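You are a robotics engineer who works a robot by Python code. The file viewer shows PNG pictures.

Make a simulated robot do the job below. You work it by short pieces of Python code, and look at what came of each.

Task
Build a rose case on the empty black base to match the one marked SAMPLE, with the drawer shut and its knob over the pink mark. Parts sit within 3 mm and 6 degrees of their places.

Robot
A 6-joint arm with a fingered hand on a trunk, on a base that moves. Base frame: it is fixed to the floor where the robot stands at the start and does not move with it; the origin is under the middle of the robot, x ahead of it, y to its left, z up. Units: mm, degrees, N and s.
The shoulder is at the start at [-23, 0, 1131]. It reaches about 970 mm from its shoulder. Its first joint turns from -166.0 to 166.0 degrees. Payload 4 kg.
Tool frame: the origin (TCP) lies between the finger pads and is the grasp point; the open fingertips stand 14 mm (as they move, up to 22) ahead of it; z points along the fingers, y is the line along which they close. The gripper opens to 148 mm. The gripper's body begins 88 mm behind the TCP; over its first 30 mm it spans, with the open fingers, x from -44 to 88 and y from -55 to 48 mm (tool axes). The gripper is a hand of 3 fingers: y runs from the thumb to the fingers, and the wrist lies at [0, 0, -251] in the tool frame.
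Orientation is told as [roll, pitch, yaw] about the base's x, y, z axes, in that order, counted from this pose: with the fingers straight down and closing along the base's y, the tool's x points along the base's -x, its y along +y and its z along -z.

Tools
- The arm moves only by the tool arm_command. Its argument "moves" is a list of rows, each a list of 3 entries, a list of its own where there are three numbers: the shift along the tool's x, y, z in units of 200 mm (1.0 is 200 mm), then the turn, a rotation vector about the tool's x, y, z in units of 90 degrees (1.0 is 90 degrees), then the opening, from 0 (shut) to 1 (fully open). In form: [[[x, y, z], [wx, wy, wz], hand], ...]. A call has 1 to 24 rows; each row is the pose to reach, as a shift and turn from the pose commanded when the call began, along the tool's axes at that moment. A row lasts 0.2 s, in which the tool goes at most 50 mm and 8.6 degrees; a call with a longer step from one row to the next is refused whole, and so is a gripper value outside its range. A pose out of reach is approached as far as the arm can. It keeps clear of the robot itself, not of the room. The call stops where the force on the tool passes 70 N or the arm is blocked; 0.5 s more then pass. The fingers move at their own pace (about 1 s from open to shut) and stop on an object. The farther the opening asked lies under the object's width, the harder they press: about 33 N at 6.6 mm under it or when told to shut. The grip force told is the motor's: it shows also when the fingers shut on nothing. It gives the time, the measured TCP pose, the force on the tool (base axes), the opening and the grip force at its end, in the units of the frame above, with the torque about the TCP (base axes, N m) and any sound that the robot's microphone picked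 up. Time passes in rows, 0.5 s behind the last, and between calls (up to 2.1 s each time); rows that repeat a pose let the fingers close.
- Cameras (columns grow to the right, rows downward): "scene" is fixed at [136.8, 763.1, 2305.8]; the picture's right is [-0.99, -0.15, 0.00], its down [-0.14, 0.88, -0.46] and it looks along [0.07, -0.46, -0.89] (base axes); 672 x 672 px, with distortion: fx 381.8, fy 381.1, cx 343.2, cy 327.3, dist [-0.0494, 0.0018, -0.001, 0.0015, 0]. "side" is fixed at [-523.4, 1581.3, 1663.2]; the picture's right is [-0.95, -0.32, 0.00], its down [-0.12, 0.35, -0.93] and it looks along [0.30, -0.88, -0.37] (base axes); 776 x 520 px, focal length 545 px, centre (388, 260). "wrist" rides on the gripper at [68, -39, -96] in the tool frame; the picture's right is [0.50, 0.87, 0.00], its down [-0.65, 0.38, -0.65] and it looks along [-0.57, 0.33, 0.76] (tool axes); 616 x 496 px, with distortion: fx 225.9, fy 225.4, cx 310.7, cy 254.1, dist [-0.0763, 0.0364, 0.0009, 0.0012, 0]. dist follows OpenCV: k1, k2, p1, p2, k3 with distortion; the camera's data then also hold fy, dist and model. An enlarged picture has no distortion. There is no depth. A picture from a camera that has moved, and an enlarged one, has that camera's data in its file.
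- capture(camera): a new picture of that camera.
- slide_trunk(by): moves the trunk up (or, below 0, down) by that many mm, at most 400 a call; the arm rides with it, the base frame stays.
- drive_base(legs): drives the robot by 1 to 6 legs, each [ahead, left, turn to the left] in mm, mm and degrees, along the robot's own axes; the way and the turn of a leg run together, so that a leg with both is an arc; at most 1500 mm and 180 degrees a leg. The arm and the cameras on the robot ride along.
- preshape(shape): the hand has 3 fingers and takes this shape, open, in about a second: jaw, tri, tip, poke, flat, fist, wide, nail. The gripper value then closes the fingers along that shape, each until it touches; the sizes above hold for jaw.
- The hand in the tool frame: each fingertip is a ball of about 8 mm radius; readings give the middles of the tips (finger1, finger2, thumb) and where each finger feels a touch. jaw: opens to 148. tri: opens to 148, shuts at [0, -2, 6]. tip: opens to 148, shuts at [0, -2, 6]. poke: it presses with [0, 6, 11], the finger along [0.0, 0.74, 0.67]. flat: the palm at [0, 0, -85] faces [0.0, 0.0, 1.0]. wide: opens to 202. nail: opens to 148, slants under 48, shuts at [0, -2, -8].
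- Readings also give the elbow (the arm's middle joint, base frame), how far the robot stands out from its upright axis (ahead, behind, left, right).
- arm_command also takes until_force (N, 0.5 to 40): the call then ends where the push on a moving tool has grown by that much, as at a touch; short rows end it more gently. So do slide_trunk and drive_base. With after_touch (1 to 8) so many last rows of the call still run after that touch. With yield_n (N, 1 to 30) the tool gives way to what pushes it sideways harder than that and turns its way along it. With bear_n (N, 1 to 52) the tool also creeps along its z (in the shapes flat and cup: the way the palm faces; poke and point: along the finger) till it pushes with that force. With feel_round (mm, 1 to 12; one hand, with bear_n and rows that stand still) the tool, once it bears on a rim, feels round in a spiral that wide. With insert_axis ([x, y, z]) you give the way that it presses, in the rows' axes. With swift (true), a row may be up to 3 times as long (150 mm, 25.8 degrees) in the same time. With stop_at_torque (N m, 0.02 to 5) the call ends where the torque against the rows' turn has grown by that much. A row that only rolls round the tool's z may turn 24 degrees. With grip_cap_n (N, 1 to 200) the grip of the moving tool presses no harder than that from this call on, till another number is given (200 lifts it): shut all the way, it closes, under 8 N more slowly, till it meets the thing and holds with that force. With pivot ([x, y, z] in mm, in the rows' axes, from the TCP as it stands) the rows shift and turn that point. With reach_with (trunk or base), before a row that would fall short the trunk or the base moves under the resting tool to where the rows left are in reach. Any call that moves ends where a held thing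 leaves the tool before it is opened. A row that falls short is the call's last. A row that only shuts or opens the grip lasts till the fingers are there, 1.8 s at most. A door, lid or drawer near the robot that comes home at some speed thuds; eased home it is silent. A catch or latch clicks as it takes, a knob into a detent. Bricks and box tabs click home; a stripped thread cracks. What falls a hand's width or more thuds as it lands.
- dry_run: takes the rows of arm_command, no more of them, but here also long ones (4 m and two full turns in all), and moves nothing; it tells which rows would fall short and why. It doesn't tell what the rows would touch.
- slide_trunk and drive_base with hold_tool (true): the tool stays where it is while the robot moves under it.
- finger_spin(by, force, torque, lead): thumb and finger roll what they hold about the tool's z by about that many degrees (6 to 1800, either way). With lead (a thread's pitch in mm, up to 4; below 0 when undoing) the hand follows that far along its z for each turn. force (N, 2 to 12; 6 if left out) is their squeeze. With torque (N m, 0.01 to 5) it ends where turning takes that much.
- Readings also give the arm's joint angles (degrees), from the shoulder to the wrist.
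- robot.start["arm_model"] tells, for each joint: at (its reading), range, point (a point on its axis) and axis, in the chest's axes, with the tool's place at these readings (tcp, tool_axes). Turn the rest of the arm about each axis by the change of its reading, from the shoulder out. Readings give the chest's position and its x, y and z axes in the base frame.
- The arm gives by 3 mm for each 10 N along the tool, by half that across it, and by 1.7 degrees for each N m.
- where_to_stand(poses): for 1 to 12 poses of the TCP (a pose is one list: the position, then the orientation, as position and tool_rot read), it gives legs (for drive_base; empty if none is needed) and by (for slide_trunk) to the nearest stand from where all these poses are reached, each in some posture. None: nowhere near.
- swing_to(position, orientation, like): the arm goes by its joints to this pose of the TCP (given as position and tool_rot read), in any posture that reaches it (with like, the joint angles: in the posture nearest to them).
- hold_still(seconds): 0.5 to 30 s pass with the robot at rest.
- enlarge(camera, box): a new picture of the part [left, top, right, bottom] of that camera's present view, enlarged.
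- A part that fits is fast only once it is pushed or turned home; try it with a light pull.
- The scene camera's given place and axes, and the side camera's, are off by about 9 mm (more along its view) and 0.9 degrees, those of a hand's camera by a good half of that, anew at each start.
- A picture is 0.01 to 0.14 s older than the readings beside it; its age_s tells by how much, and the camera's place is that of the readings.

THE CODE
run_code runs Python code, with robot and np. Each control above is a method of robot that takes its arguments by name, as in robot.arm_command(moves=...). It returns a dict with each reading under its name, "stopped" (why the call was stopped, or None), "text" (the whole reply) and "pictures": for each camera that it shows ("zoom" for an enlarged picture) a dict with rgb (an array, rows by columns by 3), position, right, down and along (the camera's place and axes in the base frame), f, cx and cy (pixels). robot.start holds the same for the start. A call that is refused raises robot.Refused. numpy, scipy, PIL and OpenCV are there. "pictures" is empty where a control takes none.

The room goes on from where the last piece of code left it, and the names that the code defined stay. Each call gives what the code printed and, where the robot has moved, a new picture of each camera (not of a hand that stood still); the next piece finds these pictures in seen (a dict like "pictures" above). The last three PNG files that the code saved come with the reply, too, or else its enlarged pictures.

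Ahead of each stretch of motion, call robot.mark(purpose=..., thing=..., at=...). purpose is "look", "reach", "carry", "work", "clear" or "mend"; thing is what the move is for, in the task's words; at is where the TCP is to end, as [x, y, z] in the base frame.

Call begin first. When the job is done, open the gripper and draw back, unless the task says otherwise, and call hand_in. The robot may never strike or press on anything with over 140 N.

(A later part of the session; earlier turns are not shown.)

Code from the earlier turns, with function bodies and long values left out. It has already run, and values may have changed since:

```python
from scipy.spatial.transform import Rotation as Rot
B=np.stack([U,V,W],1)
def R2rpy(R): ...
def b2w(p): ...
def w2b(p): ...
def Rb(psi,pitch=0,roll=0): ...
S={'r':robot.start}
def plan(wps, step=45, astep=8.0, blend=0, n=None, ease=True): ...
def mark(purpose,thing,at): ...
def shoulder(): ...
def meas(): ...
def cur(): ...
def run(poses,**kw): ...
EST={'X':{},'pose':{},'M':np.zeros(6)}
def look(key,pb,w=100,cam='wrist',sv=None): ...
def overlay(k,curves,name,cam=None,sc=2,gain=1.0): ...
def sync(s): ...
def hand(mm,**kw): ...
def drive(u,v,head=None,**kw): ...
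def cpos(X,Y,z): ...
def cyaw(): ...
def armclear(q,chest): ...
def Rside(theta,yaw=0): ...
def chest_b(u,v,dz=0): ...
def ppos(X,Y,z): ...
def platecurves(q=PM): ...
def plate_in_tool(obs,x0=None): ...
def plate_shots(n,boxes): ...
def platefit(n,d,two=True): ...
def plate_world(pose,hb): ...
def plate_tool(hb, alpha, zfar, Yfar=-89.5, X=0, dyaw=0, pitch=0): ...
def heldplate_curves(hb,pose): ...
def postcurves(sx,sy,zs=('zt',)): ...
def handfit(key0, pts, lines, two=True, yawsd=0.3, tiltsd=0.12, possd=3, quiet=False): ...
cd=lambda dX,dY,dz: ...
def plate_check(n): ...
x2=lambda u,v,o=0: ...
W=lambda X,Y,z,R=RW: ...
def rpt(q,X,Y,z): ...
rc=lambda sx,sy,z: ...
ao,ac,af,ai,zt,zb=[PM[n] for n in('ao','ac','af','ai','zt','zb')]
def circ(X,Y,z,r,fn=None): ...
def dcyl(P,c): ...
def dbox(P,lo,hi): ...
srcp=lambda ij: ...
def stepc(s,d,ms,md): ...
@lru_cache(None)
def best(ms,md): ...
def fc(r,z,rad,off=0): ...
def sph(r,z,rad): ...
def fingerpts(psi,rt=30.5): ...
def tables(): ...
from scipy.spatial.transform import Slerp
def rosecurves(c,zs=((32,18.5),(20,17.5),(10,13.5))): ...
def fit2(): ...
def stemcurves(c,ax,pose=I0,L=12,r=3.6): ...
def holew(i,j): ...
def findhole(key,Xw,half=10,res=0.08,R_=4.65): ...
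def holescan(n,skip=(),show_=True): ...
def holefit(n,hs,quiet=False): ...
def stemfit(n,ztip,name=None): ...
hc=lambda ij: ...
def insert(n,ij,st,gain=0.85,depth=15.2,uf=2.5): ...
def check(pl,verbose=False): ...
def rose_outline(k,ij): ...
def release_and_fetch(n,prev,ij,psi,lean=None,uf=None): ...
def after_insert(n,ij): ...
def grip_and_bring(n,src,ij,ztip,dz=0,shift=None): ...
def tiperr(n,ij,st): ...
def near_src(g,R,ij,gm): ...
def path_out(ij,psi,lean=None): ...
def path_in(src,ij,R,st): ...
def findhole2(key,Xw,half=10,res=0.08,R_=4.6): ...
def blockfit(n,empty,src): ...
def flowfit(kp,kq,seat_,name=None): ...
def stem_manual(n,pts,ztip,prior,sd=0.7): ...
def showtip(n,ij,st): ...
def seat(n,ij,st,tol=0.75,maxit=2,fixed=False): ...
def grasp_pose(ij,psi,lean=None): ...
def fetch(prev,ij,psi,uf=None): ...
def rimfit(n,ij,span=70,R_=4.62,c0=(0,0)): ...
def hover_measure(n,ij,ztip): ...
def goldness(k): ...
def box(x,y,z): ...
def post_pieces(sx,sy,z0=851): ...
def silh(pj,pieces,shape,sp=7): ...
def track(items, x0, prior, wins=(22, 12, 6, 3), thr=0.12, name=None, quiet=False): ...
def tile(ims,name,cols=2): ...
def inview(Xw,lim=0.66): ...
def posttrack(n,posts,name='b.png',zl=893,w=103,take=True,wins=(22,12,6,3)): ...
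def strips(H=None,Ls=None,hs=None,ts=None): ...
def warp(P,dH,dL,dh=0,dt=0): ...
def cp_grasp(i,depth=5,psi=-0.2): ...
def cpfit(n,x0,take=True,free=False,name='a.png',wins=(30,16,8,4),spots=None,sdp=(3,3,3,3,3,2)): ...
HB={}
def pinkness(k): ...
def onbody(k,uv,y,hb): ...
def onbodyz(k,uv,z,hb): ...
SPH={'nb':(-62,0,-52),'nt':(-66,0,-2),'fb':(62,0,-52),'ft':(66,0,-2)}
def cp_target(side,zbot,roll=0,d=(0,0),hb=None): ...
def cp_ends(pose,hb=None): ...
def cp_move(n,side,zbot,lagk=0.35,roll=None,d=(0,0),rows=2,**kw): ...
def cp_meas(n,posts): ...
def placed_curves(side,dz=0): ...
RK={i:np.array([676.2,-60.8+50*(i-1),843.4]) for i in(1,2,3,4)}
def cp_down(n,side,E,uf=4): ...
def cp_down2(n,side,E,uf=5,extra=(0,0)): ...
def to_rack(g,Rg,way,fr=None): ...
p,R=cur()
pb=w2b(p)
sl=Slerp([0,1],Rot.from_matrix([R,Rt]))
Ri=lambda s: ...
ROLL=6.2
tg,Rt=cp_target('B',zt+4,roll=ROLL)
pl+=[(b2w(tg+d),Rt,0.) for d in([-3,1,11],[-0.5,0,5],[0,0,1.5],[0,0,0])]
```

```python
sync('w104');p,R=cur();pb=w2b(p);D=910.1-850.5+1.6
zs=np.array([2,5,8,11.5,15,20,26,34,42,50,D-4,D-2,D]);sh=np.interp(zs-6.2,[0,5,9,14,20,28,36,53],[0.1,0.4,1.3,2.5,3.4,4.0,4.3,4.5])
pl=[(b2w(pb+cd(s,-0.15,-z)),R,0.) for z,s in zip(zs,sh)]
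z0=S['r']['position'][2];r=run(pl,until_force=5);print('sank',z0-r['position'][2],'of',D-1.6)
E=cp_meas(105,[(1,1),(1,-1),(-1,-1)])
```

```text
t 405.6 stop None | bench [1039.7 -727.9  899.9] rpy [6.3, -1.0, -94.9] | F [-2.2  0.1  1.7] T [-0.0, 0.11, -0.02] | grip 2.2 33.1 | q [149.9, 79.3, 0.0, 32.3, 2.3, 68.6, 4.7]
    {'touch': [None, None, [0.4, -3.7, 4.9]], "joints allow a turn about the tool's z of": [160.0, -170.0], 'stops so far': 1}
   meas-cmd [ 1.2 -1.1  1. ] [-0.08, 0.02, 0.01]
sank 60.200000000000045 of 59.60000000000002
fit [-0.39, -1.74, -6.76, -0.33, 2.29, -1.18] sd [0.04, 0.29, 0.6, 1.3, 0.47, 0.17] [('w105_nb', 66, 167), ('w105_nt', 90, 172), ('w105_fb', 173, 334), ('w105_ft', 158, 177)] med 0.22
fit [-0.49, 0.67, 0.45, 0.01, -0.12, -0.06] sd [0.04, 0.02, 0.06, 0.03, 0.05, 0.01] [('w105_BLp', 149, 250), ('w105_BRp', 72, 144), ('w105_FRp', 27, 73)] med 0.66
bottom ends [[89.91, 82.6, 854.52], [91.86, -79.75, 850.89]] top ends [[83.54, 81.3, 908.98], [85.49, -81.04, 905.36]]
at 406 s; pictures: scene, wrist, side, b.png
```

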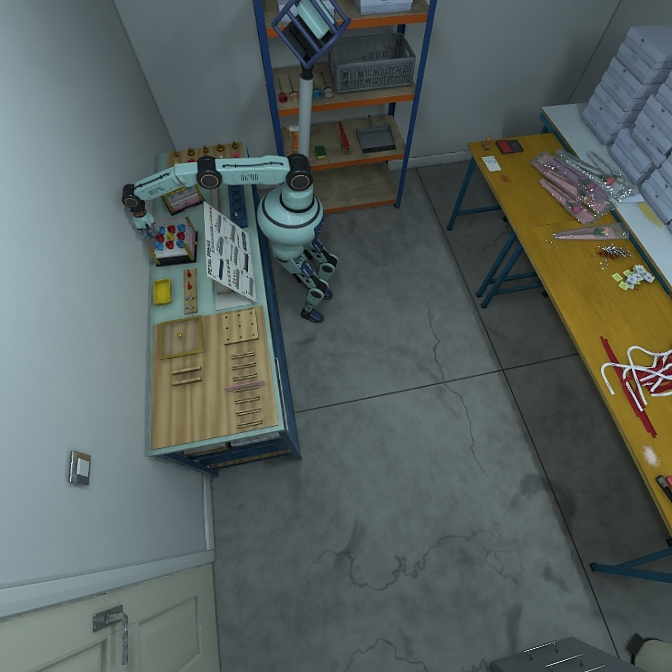

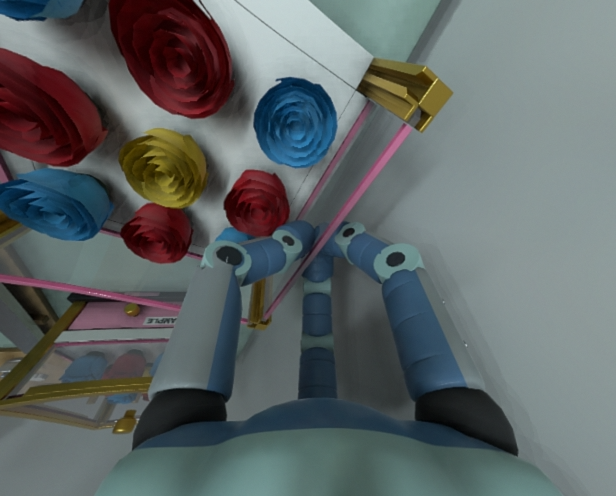

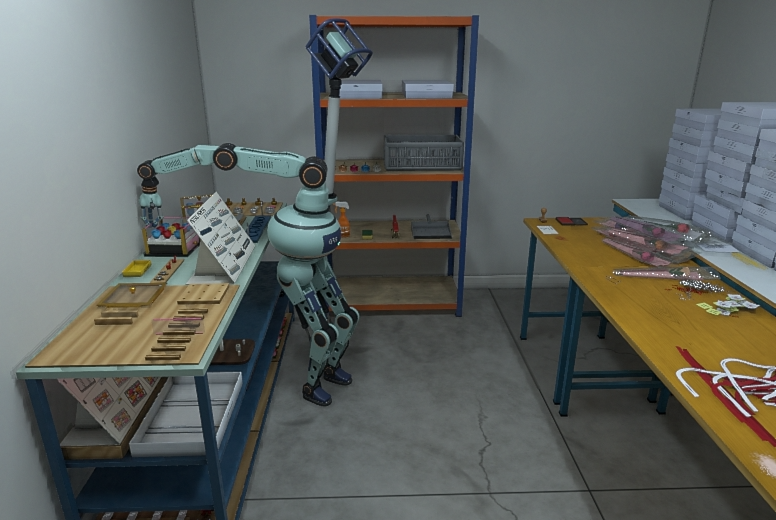

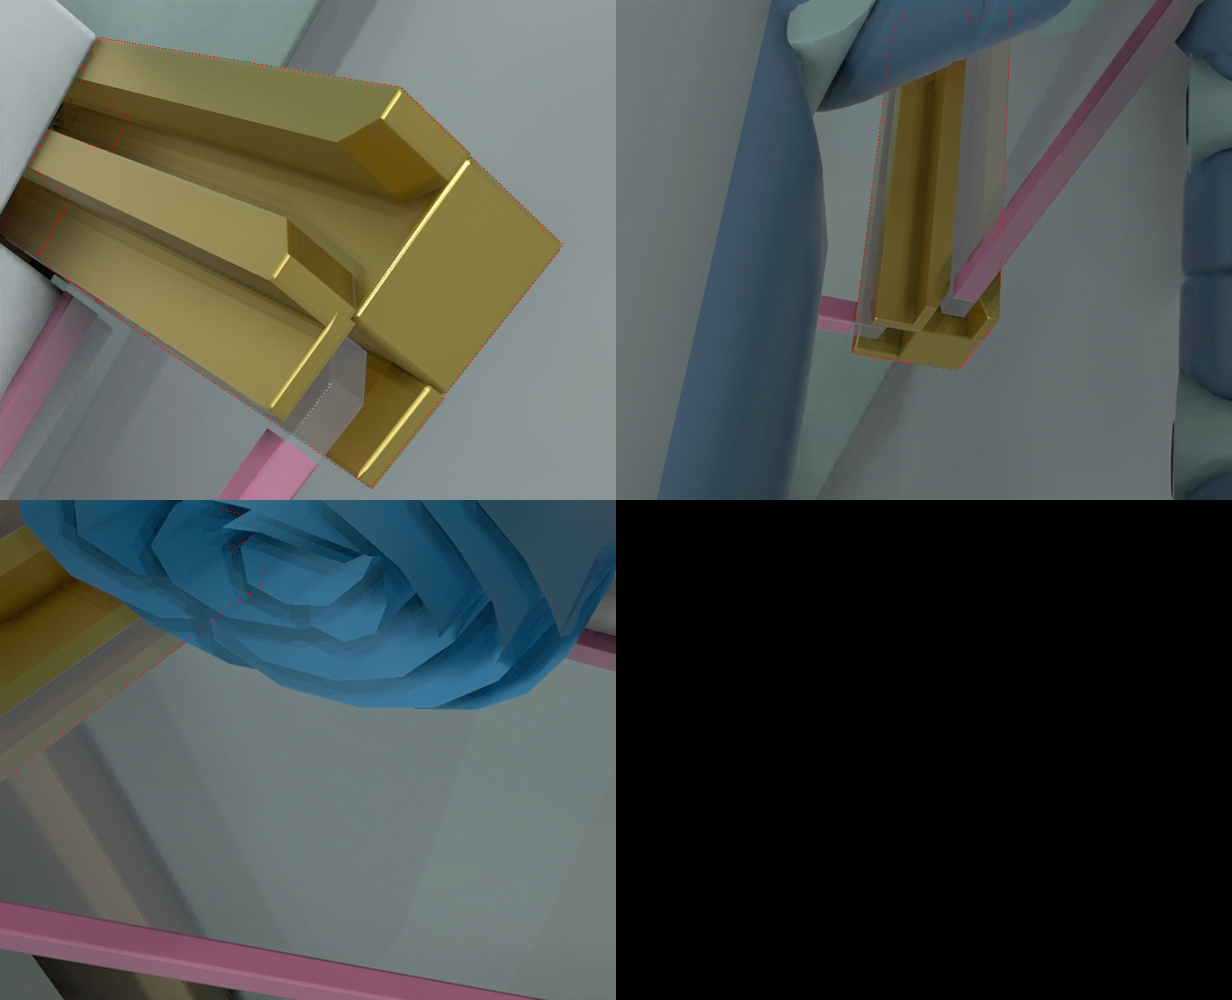

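```python
x=cpfit(105,[-0.3,-1.0,-5,6.0,1.0,-0.5],take=False,spots=SPH,name='a.png',wins=(20,10,5,3));E=cp_ends(EST['pose']['w105'])
assert abs(E[:2,2].mean()-850.5)<2.5 and abs(E[:,0].mean()-85.9)<1.2
sync('w105');p,R=cur();pb=w2b(p);mark('clear','clear panel',pb+[-15,0,70]);r=hand(14)
look('d_r106',w2b(cpos(40,0,875)),w=72,cam='side');overlay('d_r106',placed_curves('B')+postcurves(1,1),'b.png',gain=1.5)
```

```text
fit [-0.26, -0.27, -3.68, 5.25, 1.95, -1.16] sd [0.03, 0.21, 0.49, 0.1, 0.07, 0.03] [('w105_nb', 169, 172), ('w105_nt', 157, 157), ('w105_fb', 173, 328), ('w105_ft', 142, 166)] med 0.25
bottom ends [[86.61, 82.35, 850.86], [88.12, -80.01, 848.0]] top ends [[85.56, 81.38, 905.7], [87.08, -80.99, 902.83]]
t 406.9 stop None | bench [1038.6 -726.6  900.2] rpy [6.4, -1.0, -94.8] | F [-0.3  0.6  0.2] T [-0.02, -0.0, -0.01] | grip 12.4 0.2 | q [149.9, 79.0, 0.0, 33.0, 2.3, 68.0, 4.7]
    {'mean force': [-0.46, 0.17, 0.88], "joints allow a turn about the tool's z of": [160.0, -170.0], 'stops so far': 1}
   meas-cmd [ 0.3 -0.  -0.4] [-0.14, -0.04, 0.14]
at 407 s; pictures: scene, wrist, side, a.png, b.png
```

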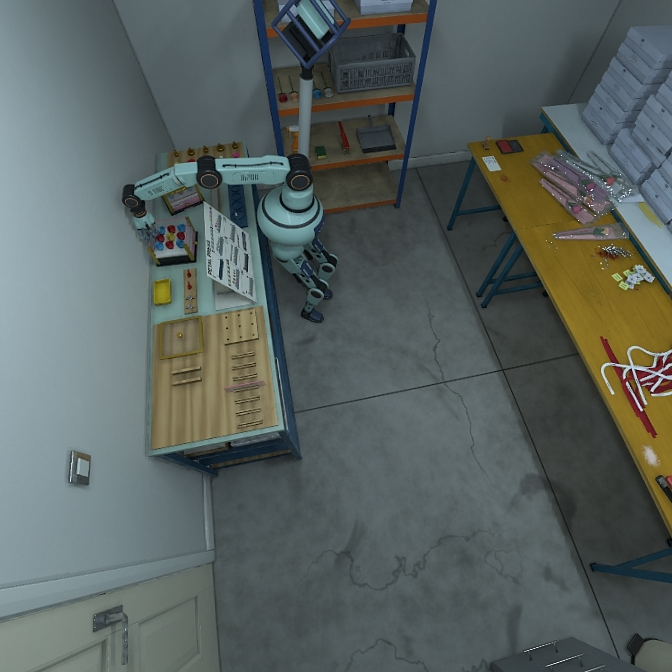

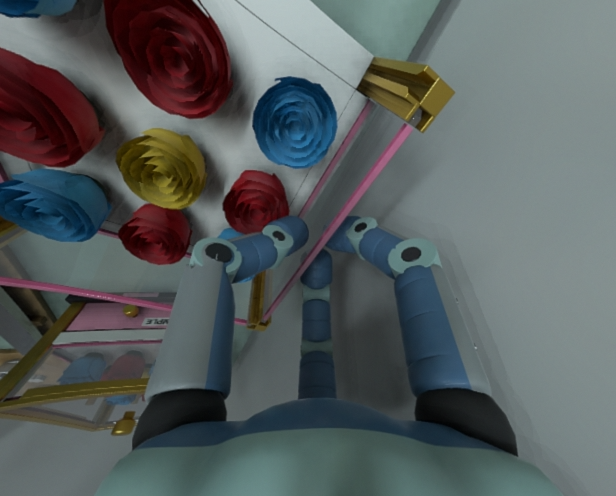

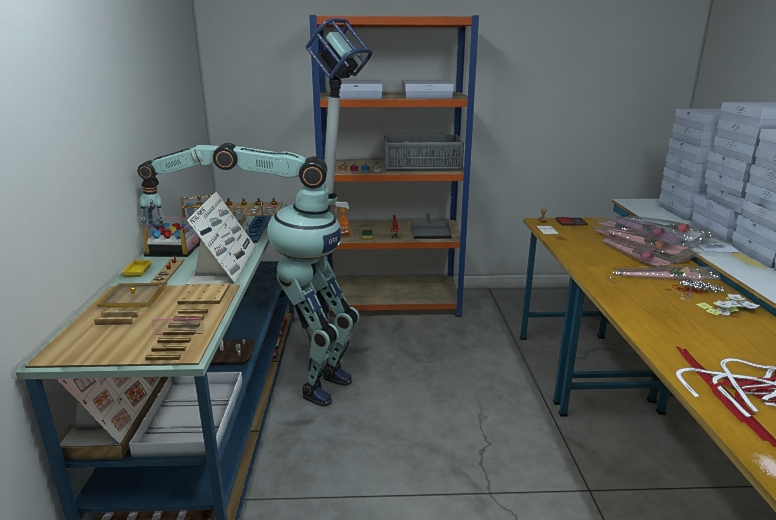

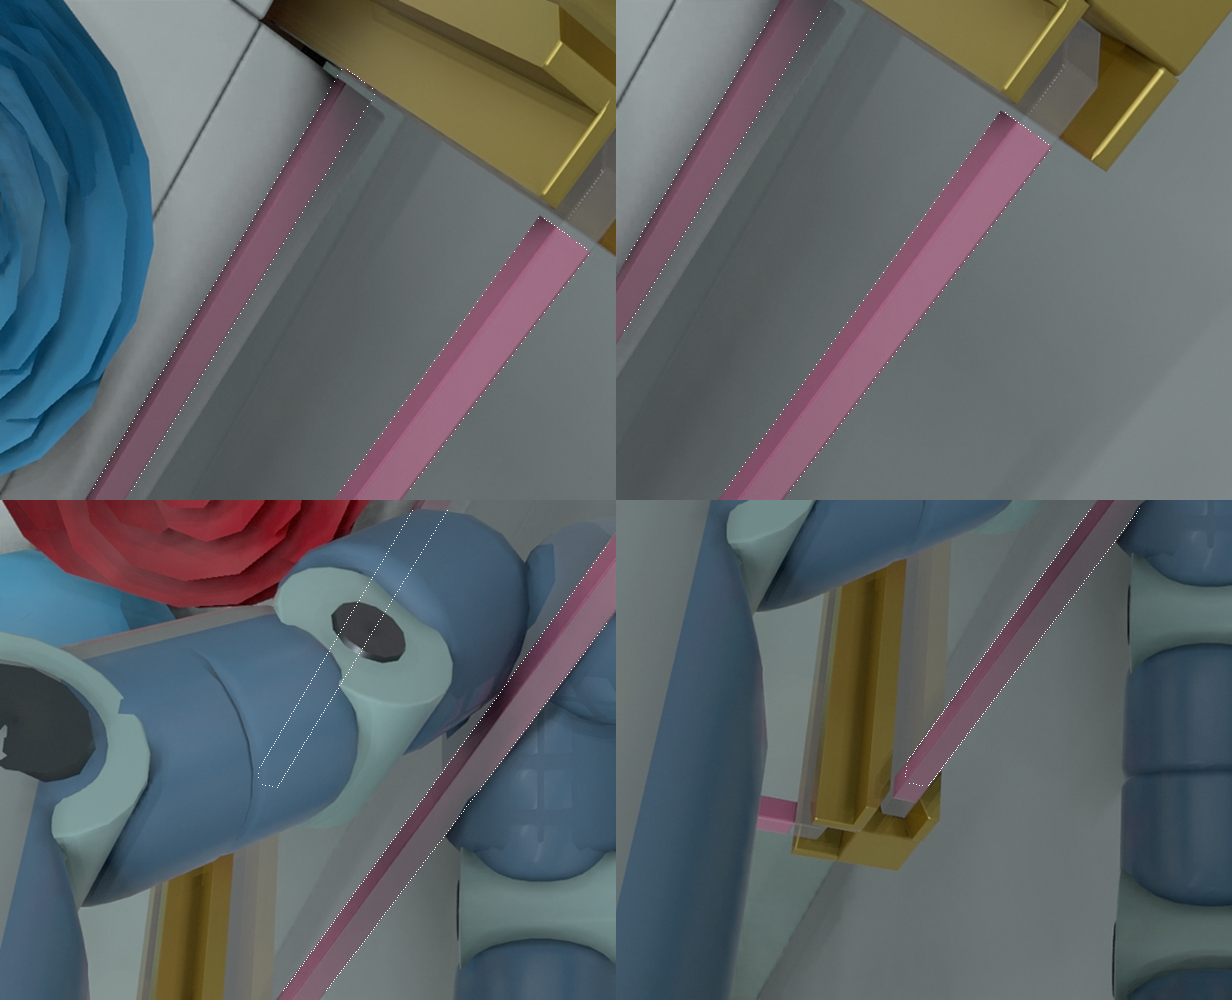

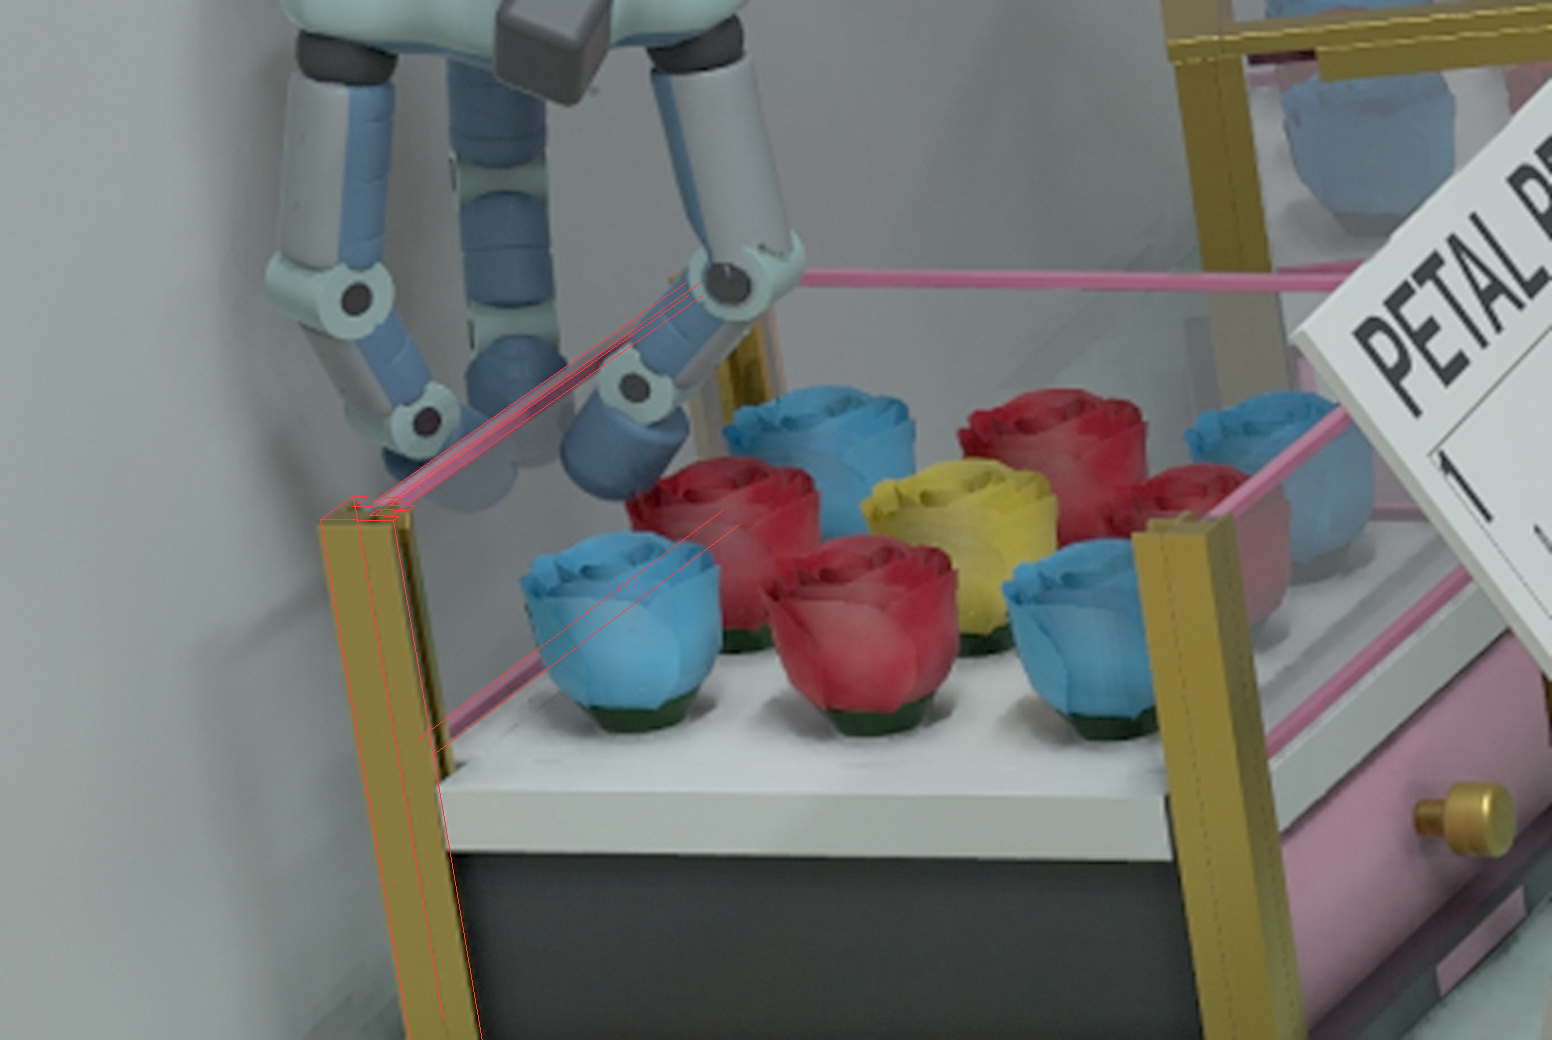

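```python
p,R=cur();pb=w2b(p);Rm=Rb(-80)
pl=plan([(pb+[0,0,30],R,None),(pb+[-22,8,62],R,18),((935,-690,972),Rm,22)],step=40,blend=10);check(pl)
r=run(pl)
g,Rg=cp_grasp(4,depth=3.2);mark('reach','clear panel',g)
r=drive(274,-486)
pl=to_rack(g,Rg,[(890,-250,962),(785,-50,938)],[0.35,0.8])
```

```text
6 rows; min clearance {'fore': 138, 'elb': 114, 'up': 126, 'hand': 144, 'cam': 123, 'fing': 134} reach 713
t 408.6 stop None | bench [ 934.6 -689.3  970.2] rpy [0.1, -0.2, -79.6] | F [ 0.1 -0.1 -0.2] T [-0.01, 0.01, -0.06] | grip 22.4 0.1 | q [147.4, 55.8, 0.0, 67.4, 4.3, 62.9, -9.6]
    {"joints allow a turn about the tool's z of": [180.0, -160.0], 'stops so far': 1}
   meas-cmd [-0.4  0.7 -1.8] [-0.18, -0.13, 0.4]
t 411.1 stop None | bench [ 932.2 -466.3  971. ] rpy [0.1, 0.0, -80.2] | F [ 0.   0.1 -0.2] T [0.05, 0.01, 0.01] | grip 22.5 0.1 | q [147.4, 55.9, 0.0, 67.2, 4.3, 63.0, -9.5]
    {'stops so far': 1}
   stand (array([ 277.5, -485.9]), 170.5) shoulder [ 298.  -496.1 1132.3]
19 rows; min clearance {'fore': 180, 'elb': 222, 'up': 271, 'hand': 106, 'cam': 80, 'fing': 106} reach 700
at 411 s; pictures: scene, wrist, side
```

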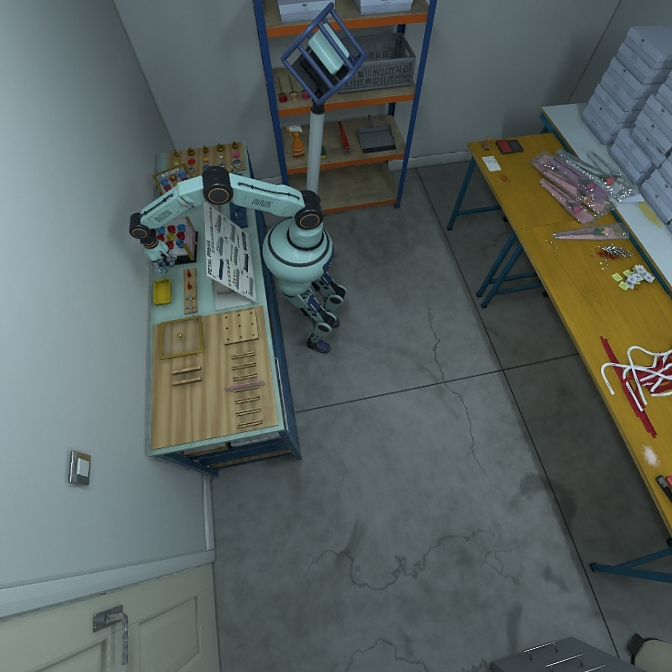

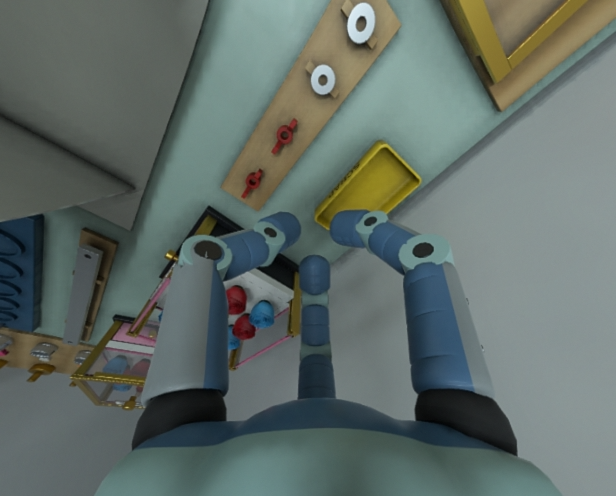

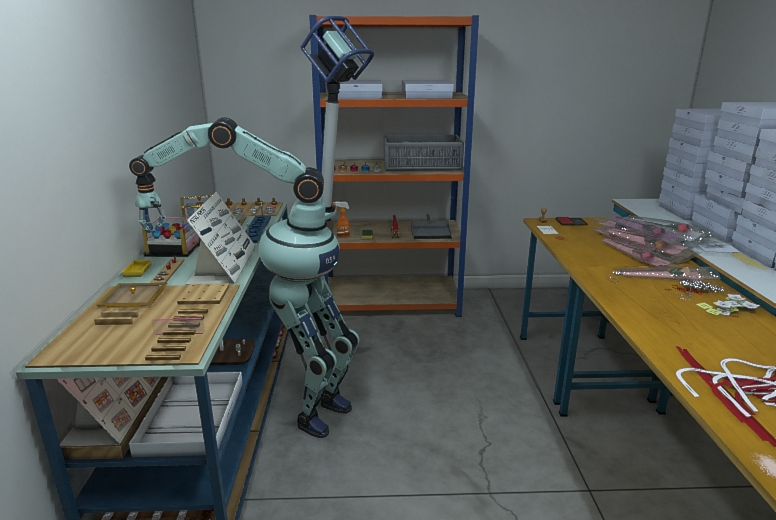

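```python
r=run(pl);p,R=meas();x0=np.r_[R.T@(b2w(RK[4])-p),0,0,0]
x=cpfit(107,x0,spots=SPH)
```

```text
t 415.1 stop None | bench [675.6  92.3 839. ] rpy [-0.3, -0.1, -0.5] | F [0.  0.  0.1] T [0.02, 0.02, -0.03] | grip 22.5 0.0 | q [92.1, 74.5, 0.0, 40.0, 7.7, 66.1, -34.9]
    {"joints allow a turn about the tool's z of": [200.0, -130.0], 'stops so far': 1}
   meas-cmd [-0.6  0.9 -1.2] [-0.3, -0.1, -0.3]
fit [-0.59, -3.67, -3.59, -0.28, 0.08, -0.35] sd [0.02, 0.05, 0.13, 0.03, 0.05, 0.02] [('w107_nb', 144, 167), ('w107_nt', 168, 183), ('w107_fb', 237, 339), ('w107_ft', 170, 170)] med 0.16
at 415 s; pictures: scene, wrist, side, a.png
```

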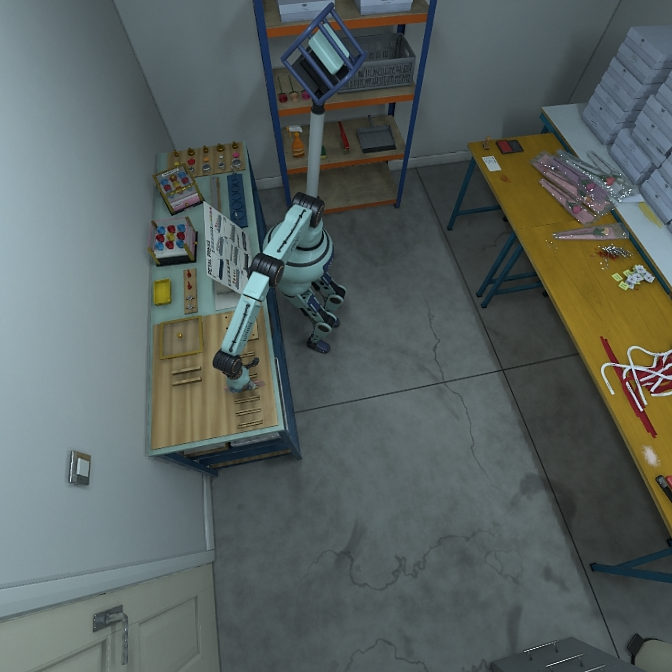

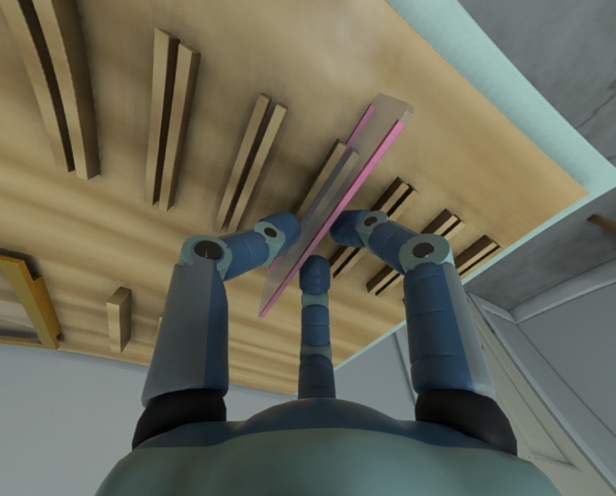

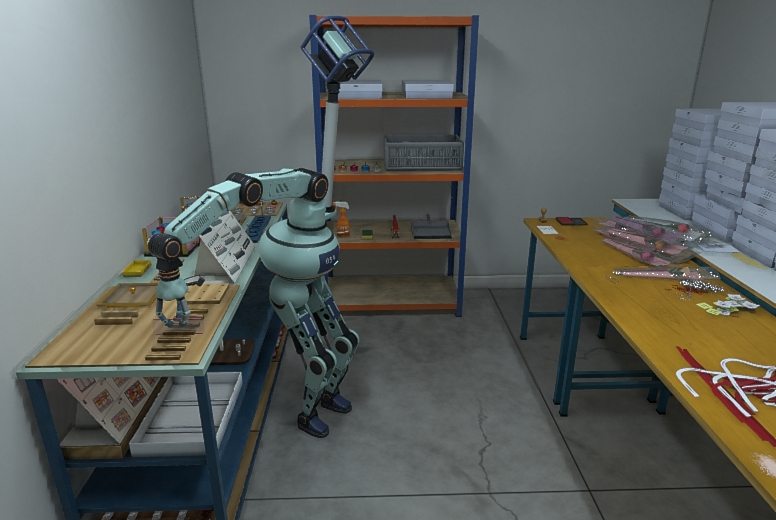

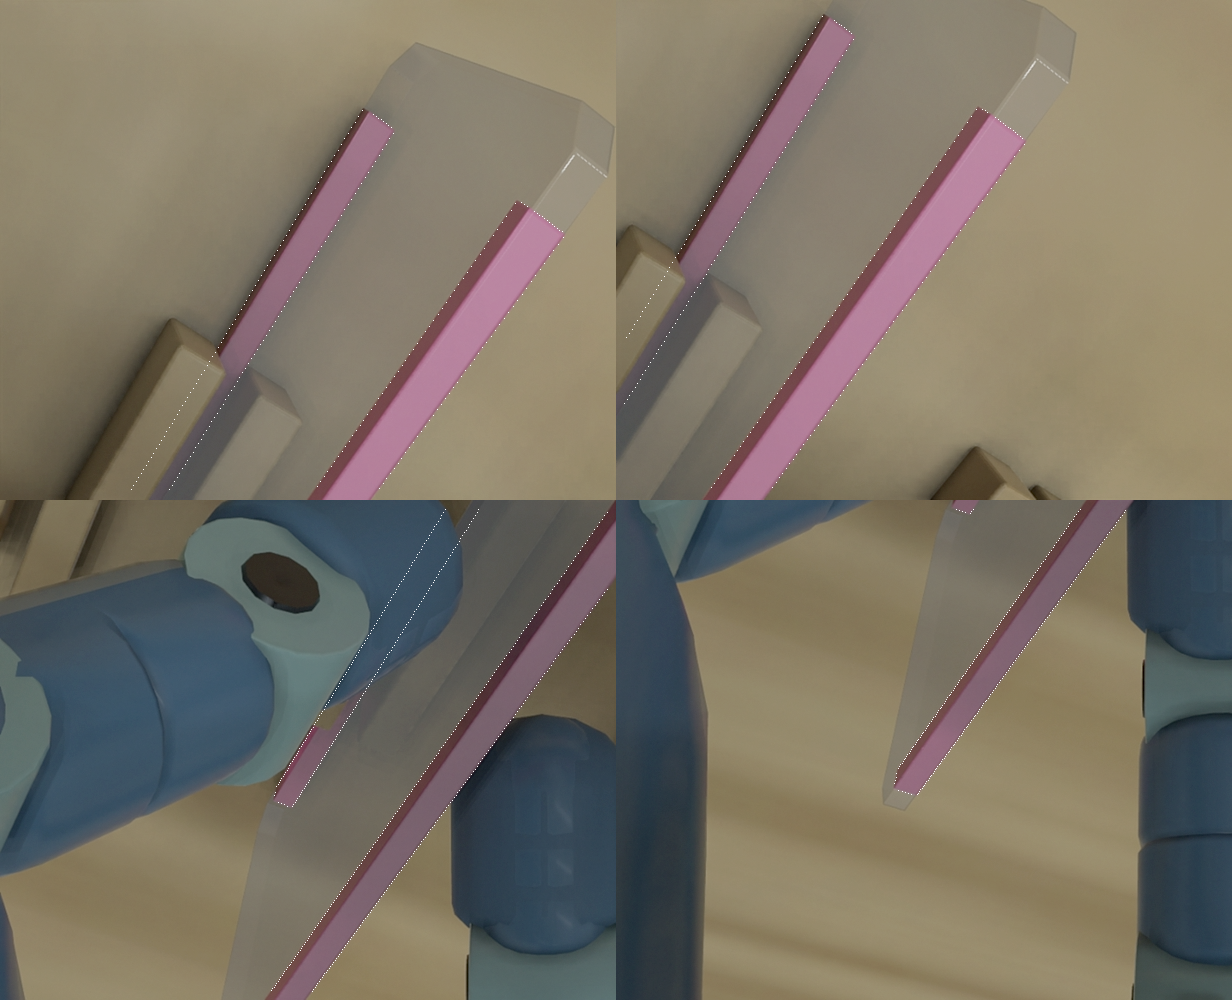

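```python
r=hand(0)
p,R=cur();pb=w2b(p);tg,Rt=cp_target('L',zt+3.5)
mark('carry','clear panel',tg-[0,0,60])
r=run([(b2w(pb+[0,0,z]),R,0.) for z in(3,14,32,40)])
x=cpfit(108,[0,-2.2,-5,0,0,0],spots=SPH,name='a.png')
tg,Rt=cp_target('L',zt+4);print(tg,R2rpy(B.T@Rt))
pl=plan([(pb+[8,-8,76],R,0),((800,-60,950),R,0),((905,-260,978),Rt,0),(tg+[-4,70,30],Rt,0),(tg+[0,4,22],Rt,0)],step=48,blend=16,ease=False)
pl+=[(b2w(tg+[0,0,z]),Rt,0.) for z in(11,5,1.5,0)]
check(pl)
```

```text
t 416.4 stop None | bench [675.8  92.3 839.2] rpy [-0.3, -0.1, -0.5] | F [-0.   0.2 -0.4] T [0.01, 0.02, 0.04] | grip 2.9 29.0 | q [92.1, 74.5, 0.0, 40.0, 7.7, 66.1, -34.9]
    {'mean force': [0.17, -0.2, 0.16], 'touch': [None, [-2.7, -0.1, 7.8], [0.1, -4.7, 6.6]], "joints allow a turn about the tool's z of": [200.0, -130.0], 'stops so far': 1}
   meas-cmd [-0.4  0.9 -1. ] [-0.3, -0.1, -0.3]
t 417.6 stop None | bench [677.   91.5 878.5] rpy [-0.3, -0.1, -0.5] | F [-0.2  0.2 -0.3] T [-0.01, 0.01, -0.01] | grip 3.3 32.8 | q [92.7, 70.8, 0.0, 41.2, 7.5, 68.7, -35.1]
    {'touch': [None, None, [0.4, -3.7, 4.8]], "joints allow a turn about the tool's z of": [200.0, -130.0], 'stops so far': 1}
   meas-cmd [ 0.8  0.1 -1.7] [-0.3, -0.1, -0.3]
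fit [0.01, -2.44, -5.66, 0.39, -0.03, -0.4] sd [0.02, 0.06, 0.14, 0.04, 0.06, 0.03] [('w108_nb', 162, 167), ('w108_nt', 160, 178), ('w108_fb', 160, 335), ('w108_ft', 167, 177)] med 0.16
[ 958.  -632.5  960. ] [ 0.4  0.  -4.6]
22 rows; min clearance {'fore': 190, 'elb': 191, 'up': 219, 'hand': 120, 'cam': 71, 'fing': 124} reach 695
at 418 s; pictures: scene, wrist, side, a.png
```

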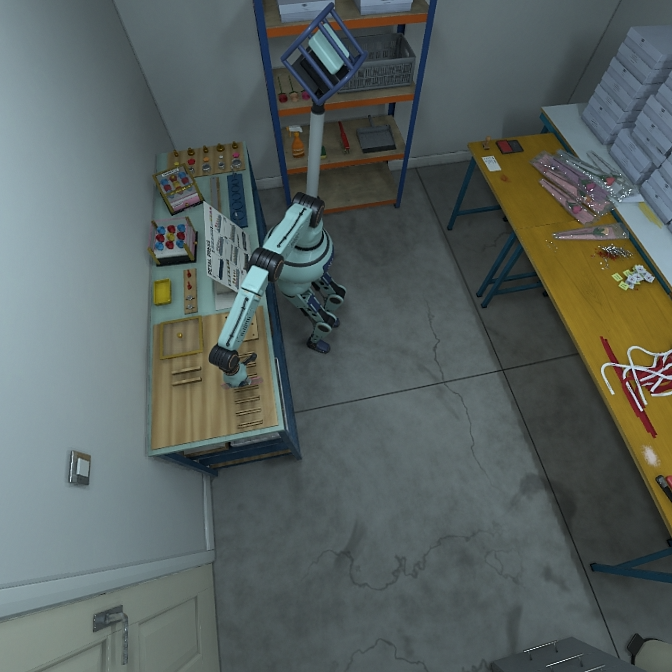

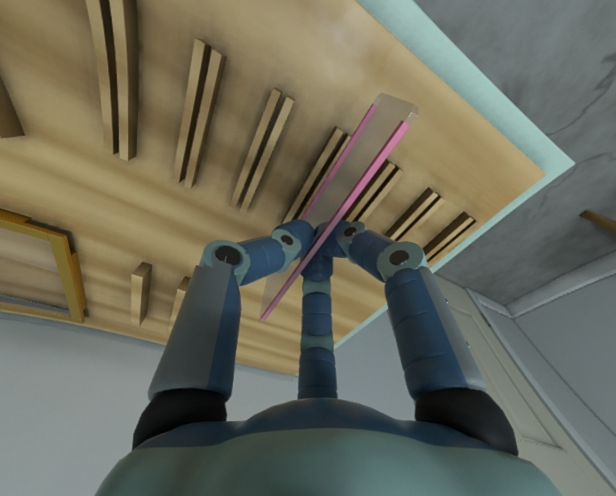

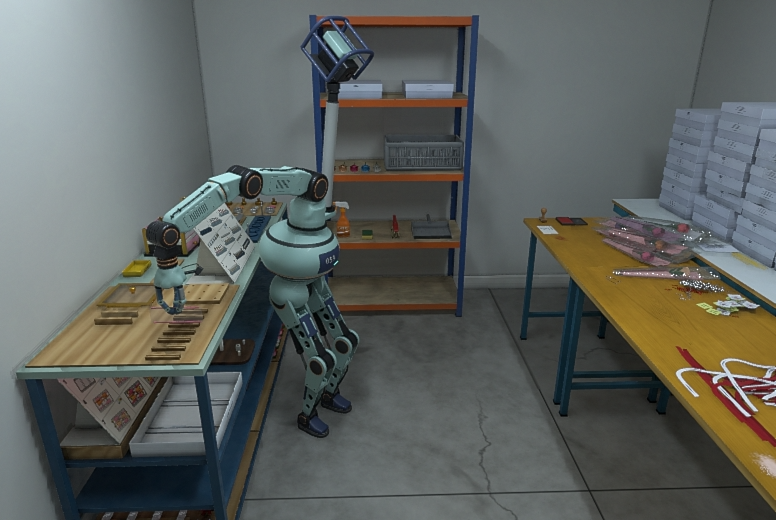

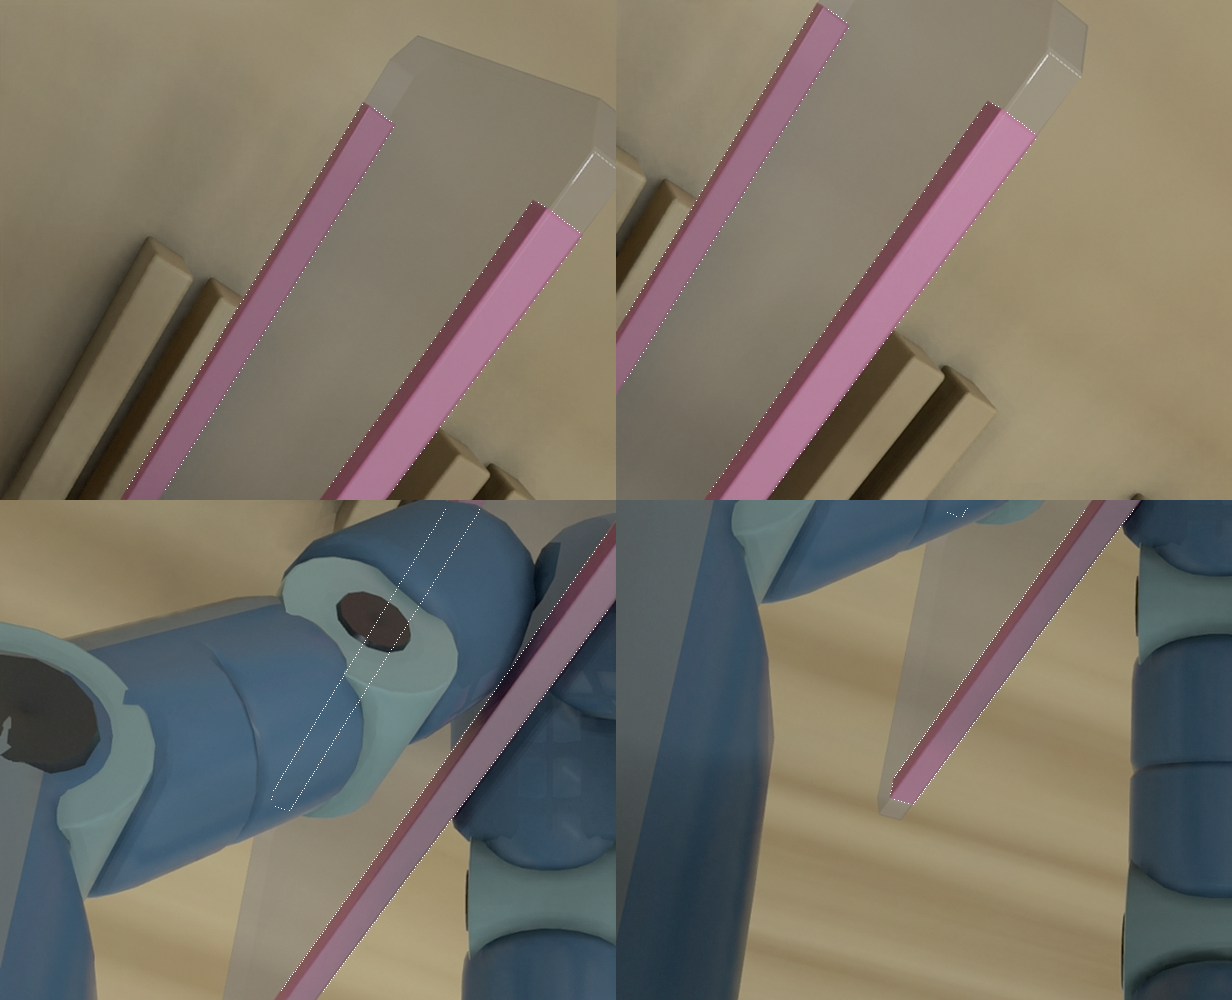

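```python
r=run(pl)
E=cp_meas(109,[(-1,1),(1,1),(1,-1)])
```

```text
t 422.2 stop None | bench [ 959.  -632.7  959. ] rpy [0.4, -0.2, -4.5] | F [ 0.5 -0.1 -0.4] T [0.02, -0.02, -0.01] | grip 3.4 33.0 | q [161.8, 65.1, 0.0, 52.4, 2.9, 69.3, -98.5]
    {'touch': [None, None, [-0.3, -3.5, 4.9]], "joints allow a turn about the tool's z of": [270.0, -70.0], 'stops so far': 1}
   meas-cmd [ 0.9 -0.2 -1. ] [-0.01, -0.23, 0.09]
fit [-0.26, -2.22, -5.59, 0.64, -0.02, -0.47] sd [0.02, 0.06, 0.14, 0.04, 0.05, 0.03] [('w109_nb', 164, 168), ('w109_nt', 176, 180), ('w109_fb', 159, 334), ('w109_ft', 164, 172)] med 0.42
fit [0.19, 0.12, 0.31, 0.03, -0.04, -0.08] sd [0.09, 0.11, 0.16, 0.06, 0.06, 0.01] [('w109_FLp', 68, 159), ('w109_BLp', 18, 138), ('w109_BRp', 131, 208)] med 0.47
bottom ends [[-80.23, 85.58, 909.64], [82.17, 85.65, 910.22]] top ends [[-80.43, 85.8, 964.49], [81.97, 85.88, 965.07]]
at 422 s; pictures: scene, wrist, side, b.png
```

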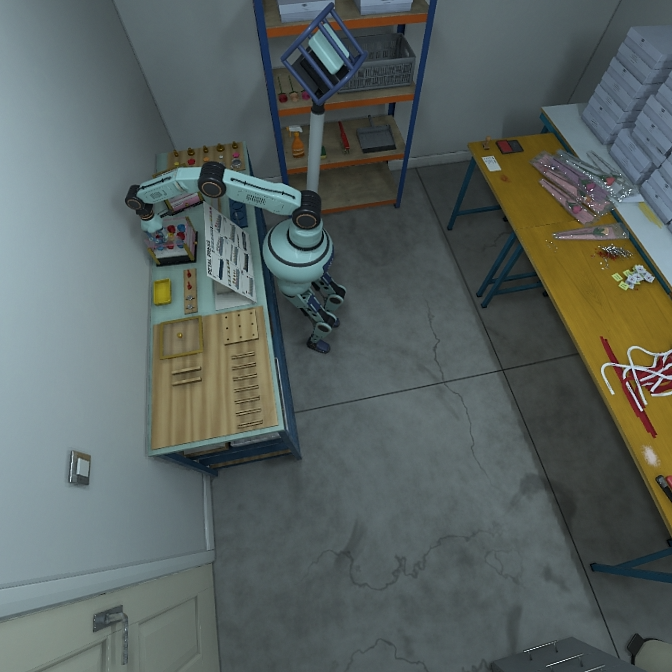

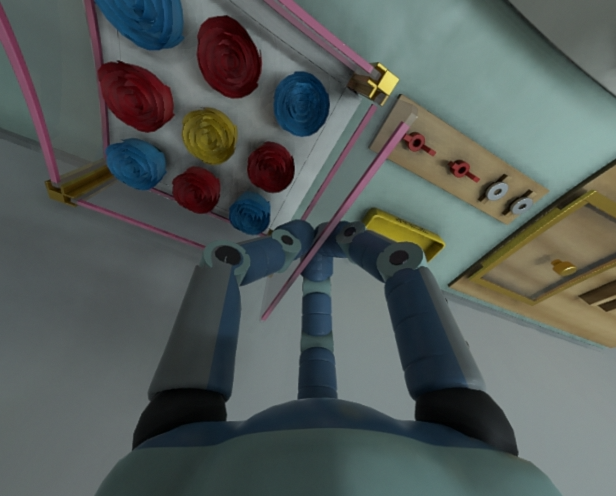

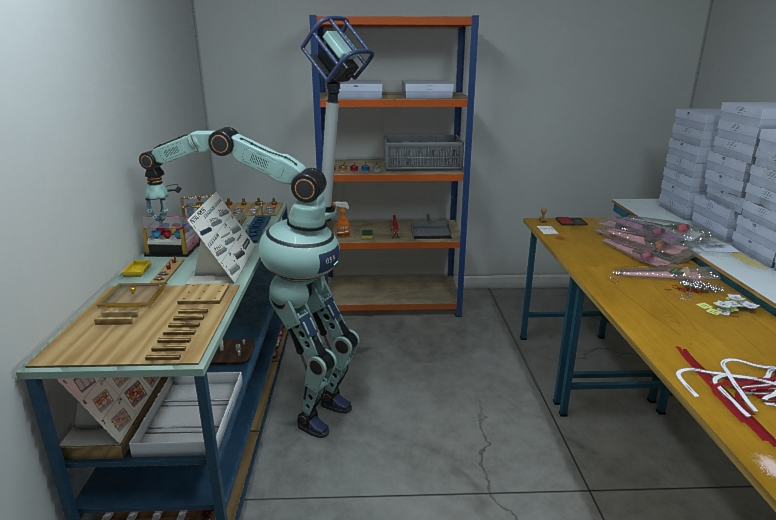

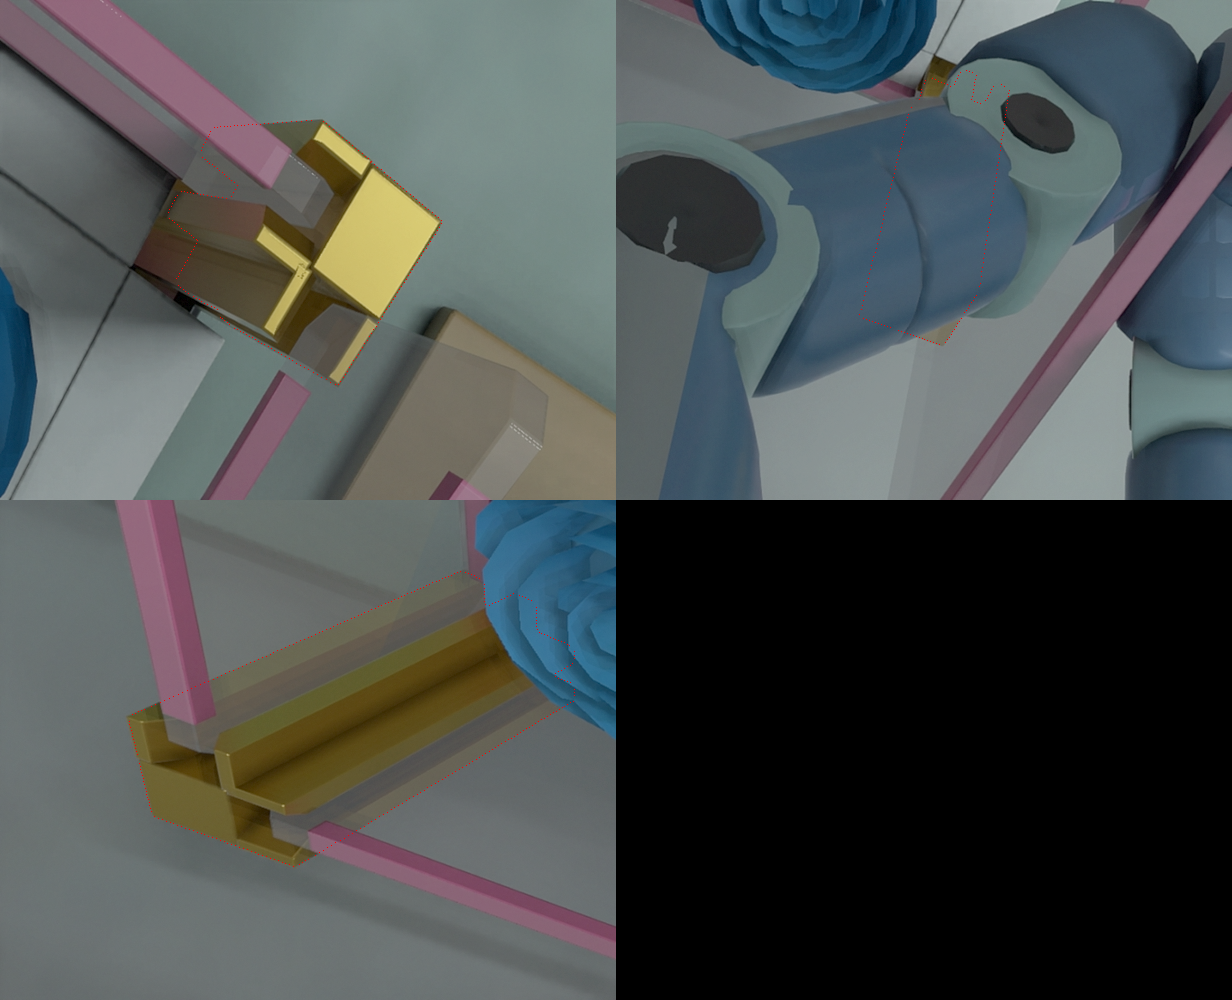

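```python
r=cp_move(109,'L',906.2,until_force=3,lagk=0.3)
E=cp_meas(110,[(-1,1),(1,1),(1,-1)])
```

```text
delta [-0.8  0.3 -3.7] lag [ 0.5 -0.3 -0.8] turn [ 0.   0.2 -0. ]
t 422.9 stop None | bench [ 958.1 -631.3  956.6] rpy [0.4, 0.5, -4.5] | F [ 0.6  0.2 -0.6] T [-0.02, 0.02, -0.03] | grip 3.4 33.5 | q [161.7, 65.6, 0.0, 52.0, 2.8, 69.8, -98.4]
    {'touch': [None, None, [-0.3, -4.3, 5.3]], "joints allow a turn about the tool's z of": [270.0, -70.0], 'stops so far': 1}
   meas-cmd [0.2 1.3 1.1] [0.03, 0.48, 0.16]
fit [-0.26, -2.21, -5.59, 0.65, -0.03, -0.46] sd [0.02, 0.06, 0.14, 0.04, 0.05, 0.02] [('w110_nb', 160, 164), ('w110_nt', 177, 181), ('w110_fb', 159, 334), ('w110_ft', 165, 172)] med 0.41
fit [-0.18, -0.51, 0.36, 0.03, -0.1, -0.07] sd [0.09, 0.09, 0.14, 0.05, 0.06, 0.01] [('w110_FLp', 67, 161), ('w110_BLp', 27, 140), ('w110_BRp', 134, 211)] med 0.47
bottom ends [[-81.36, 86.53, 907.87], [81.04, 86.65, 906.98]] top ends [[-81.06, 86.73, 962.72], [81.34, 86.85, 961.83]]
at 423 s; pictures: scene, wrist, side, b.png
```

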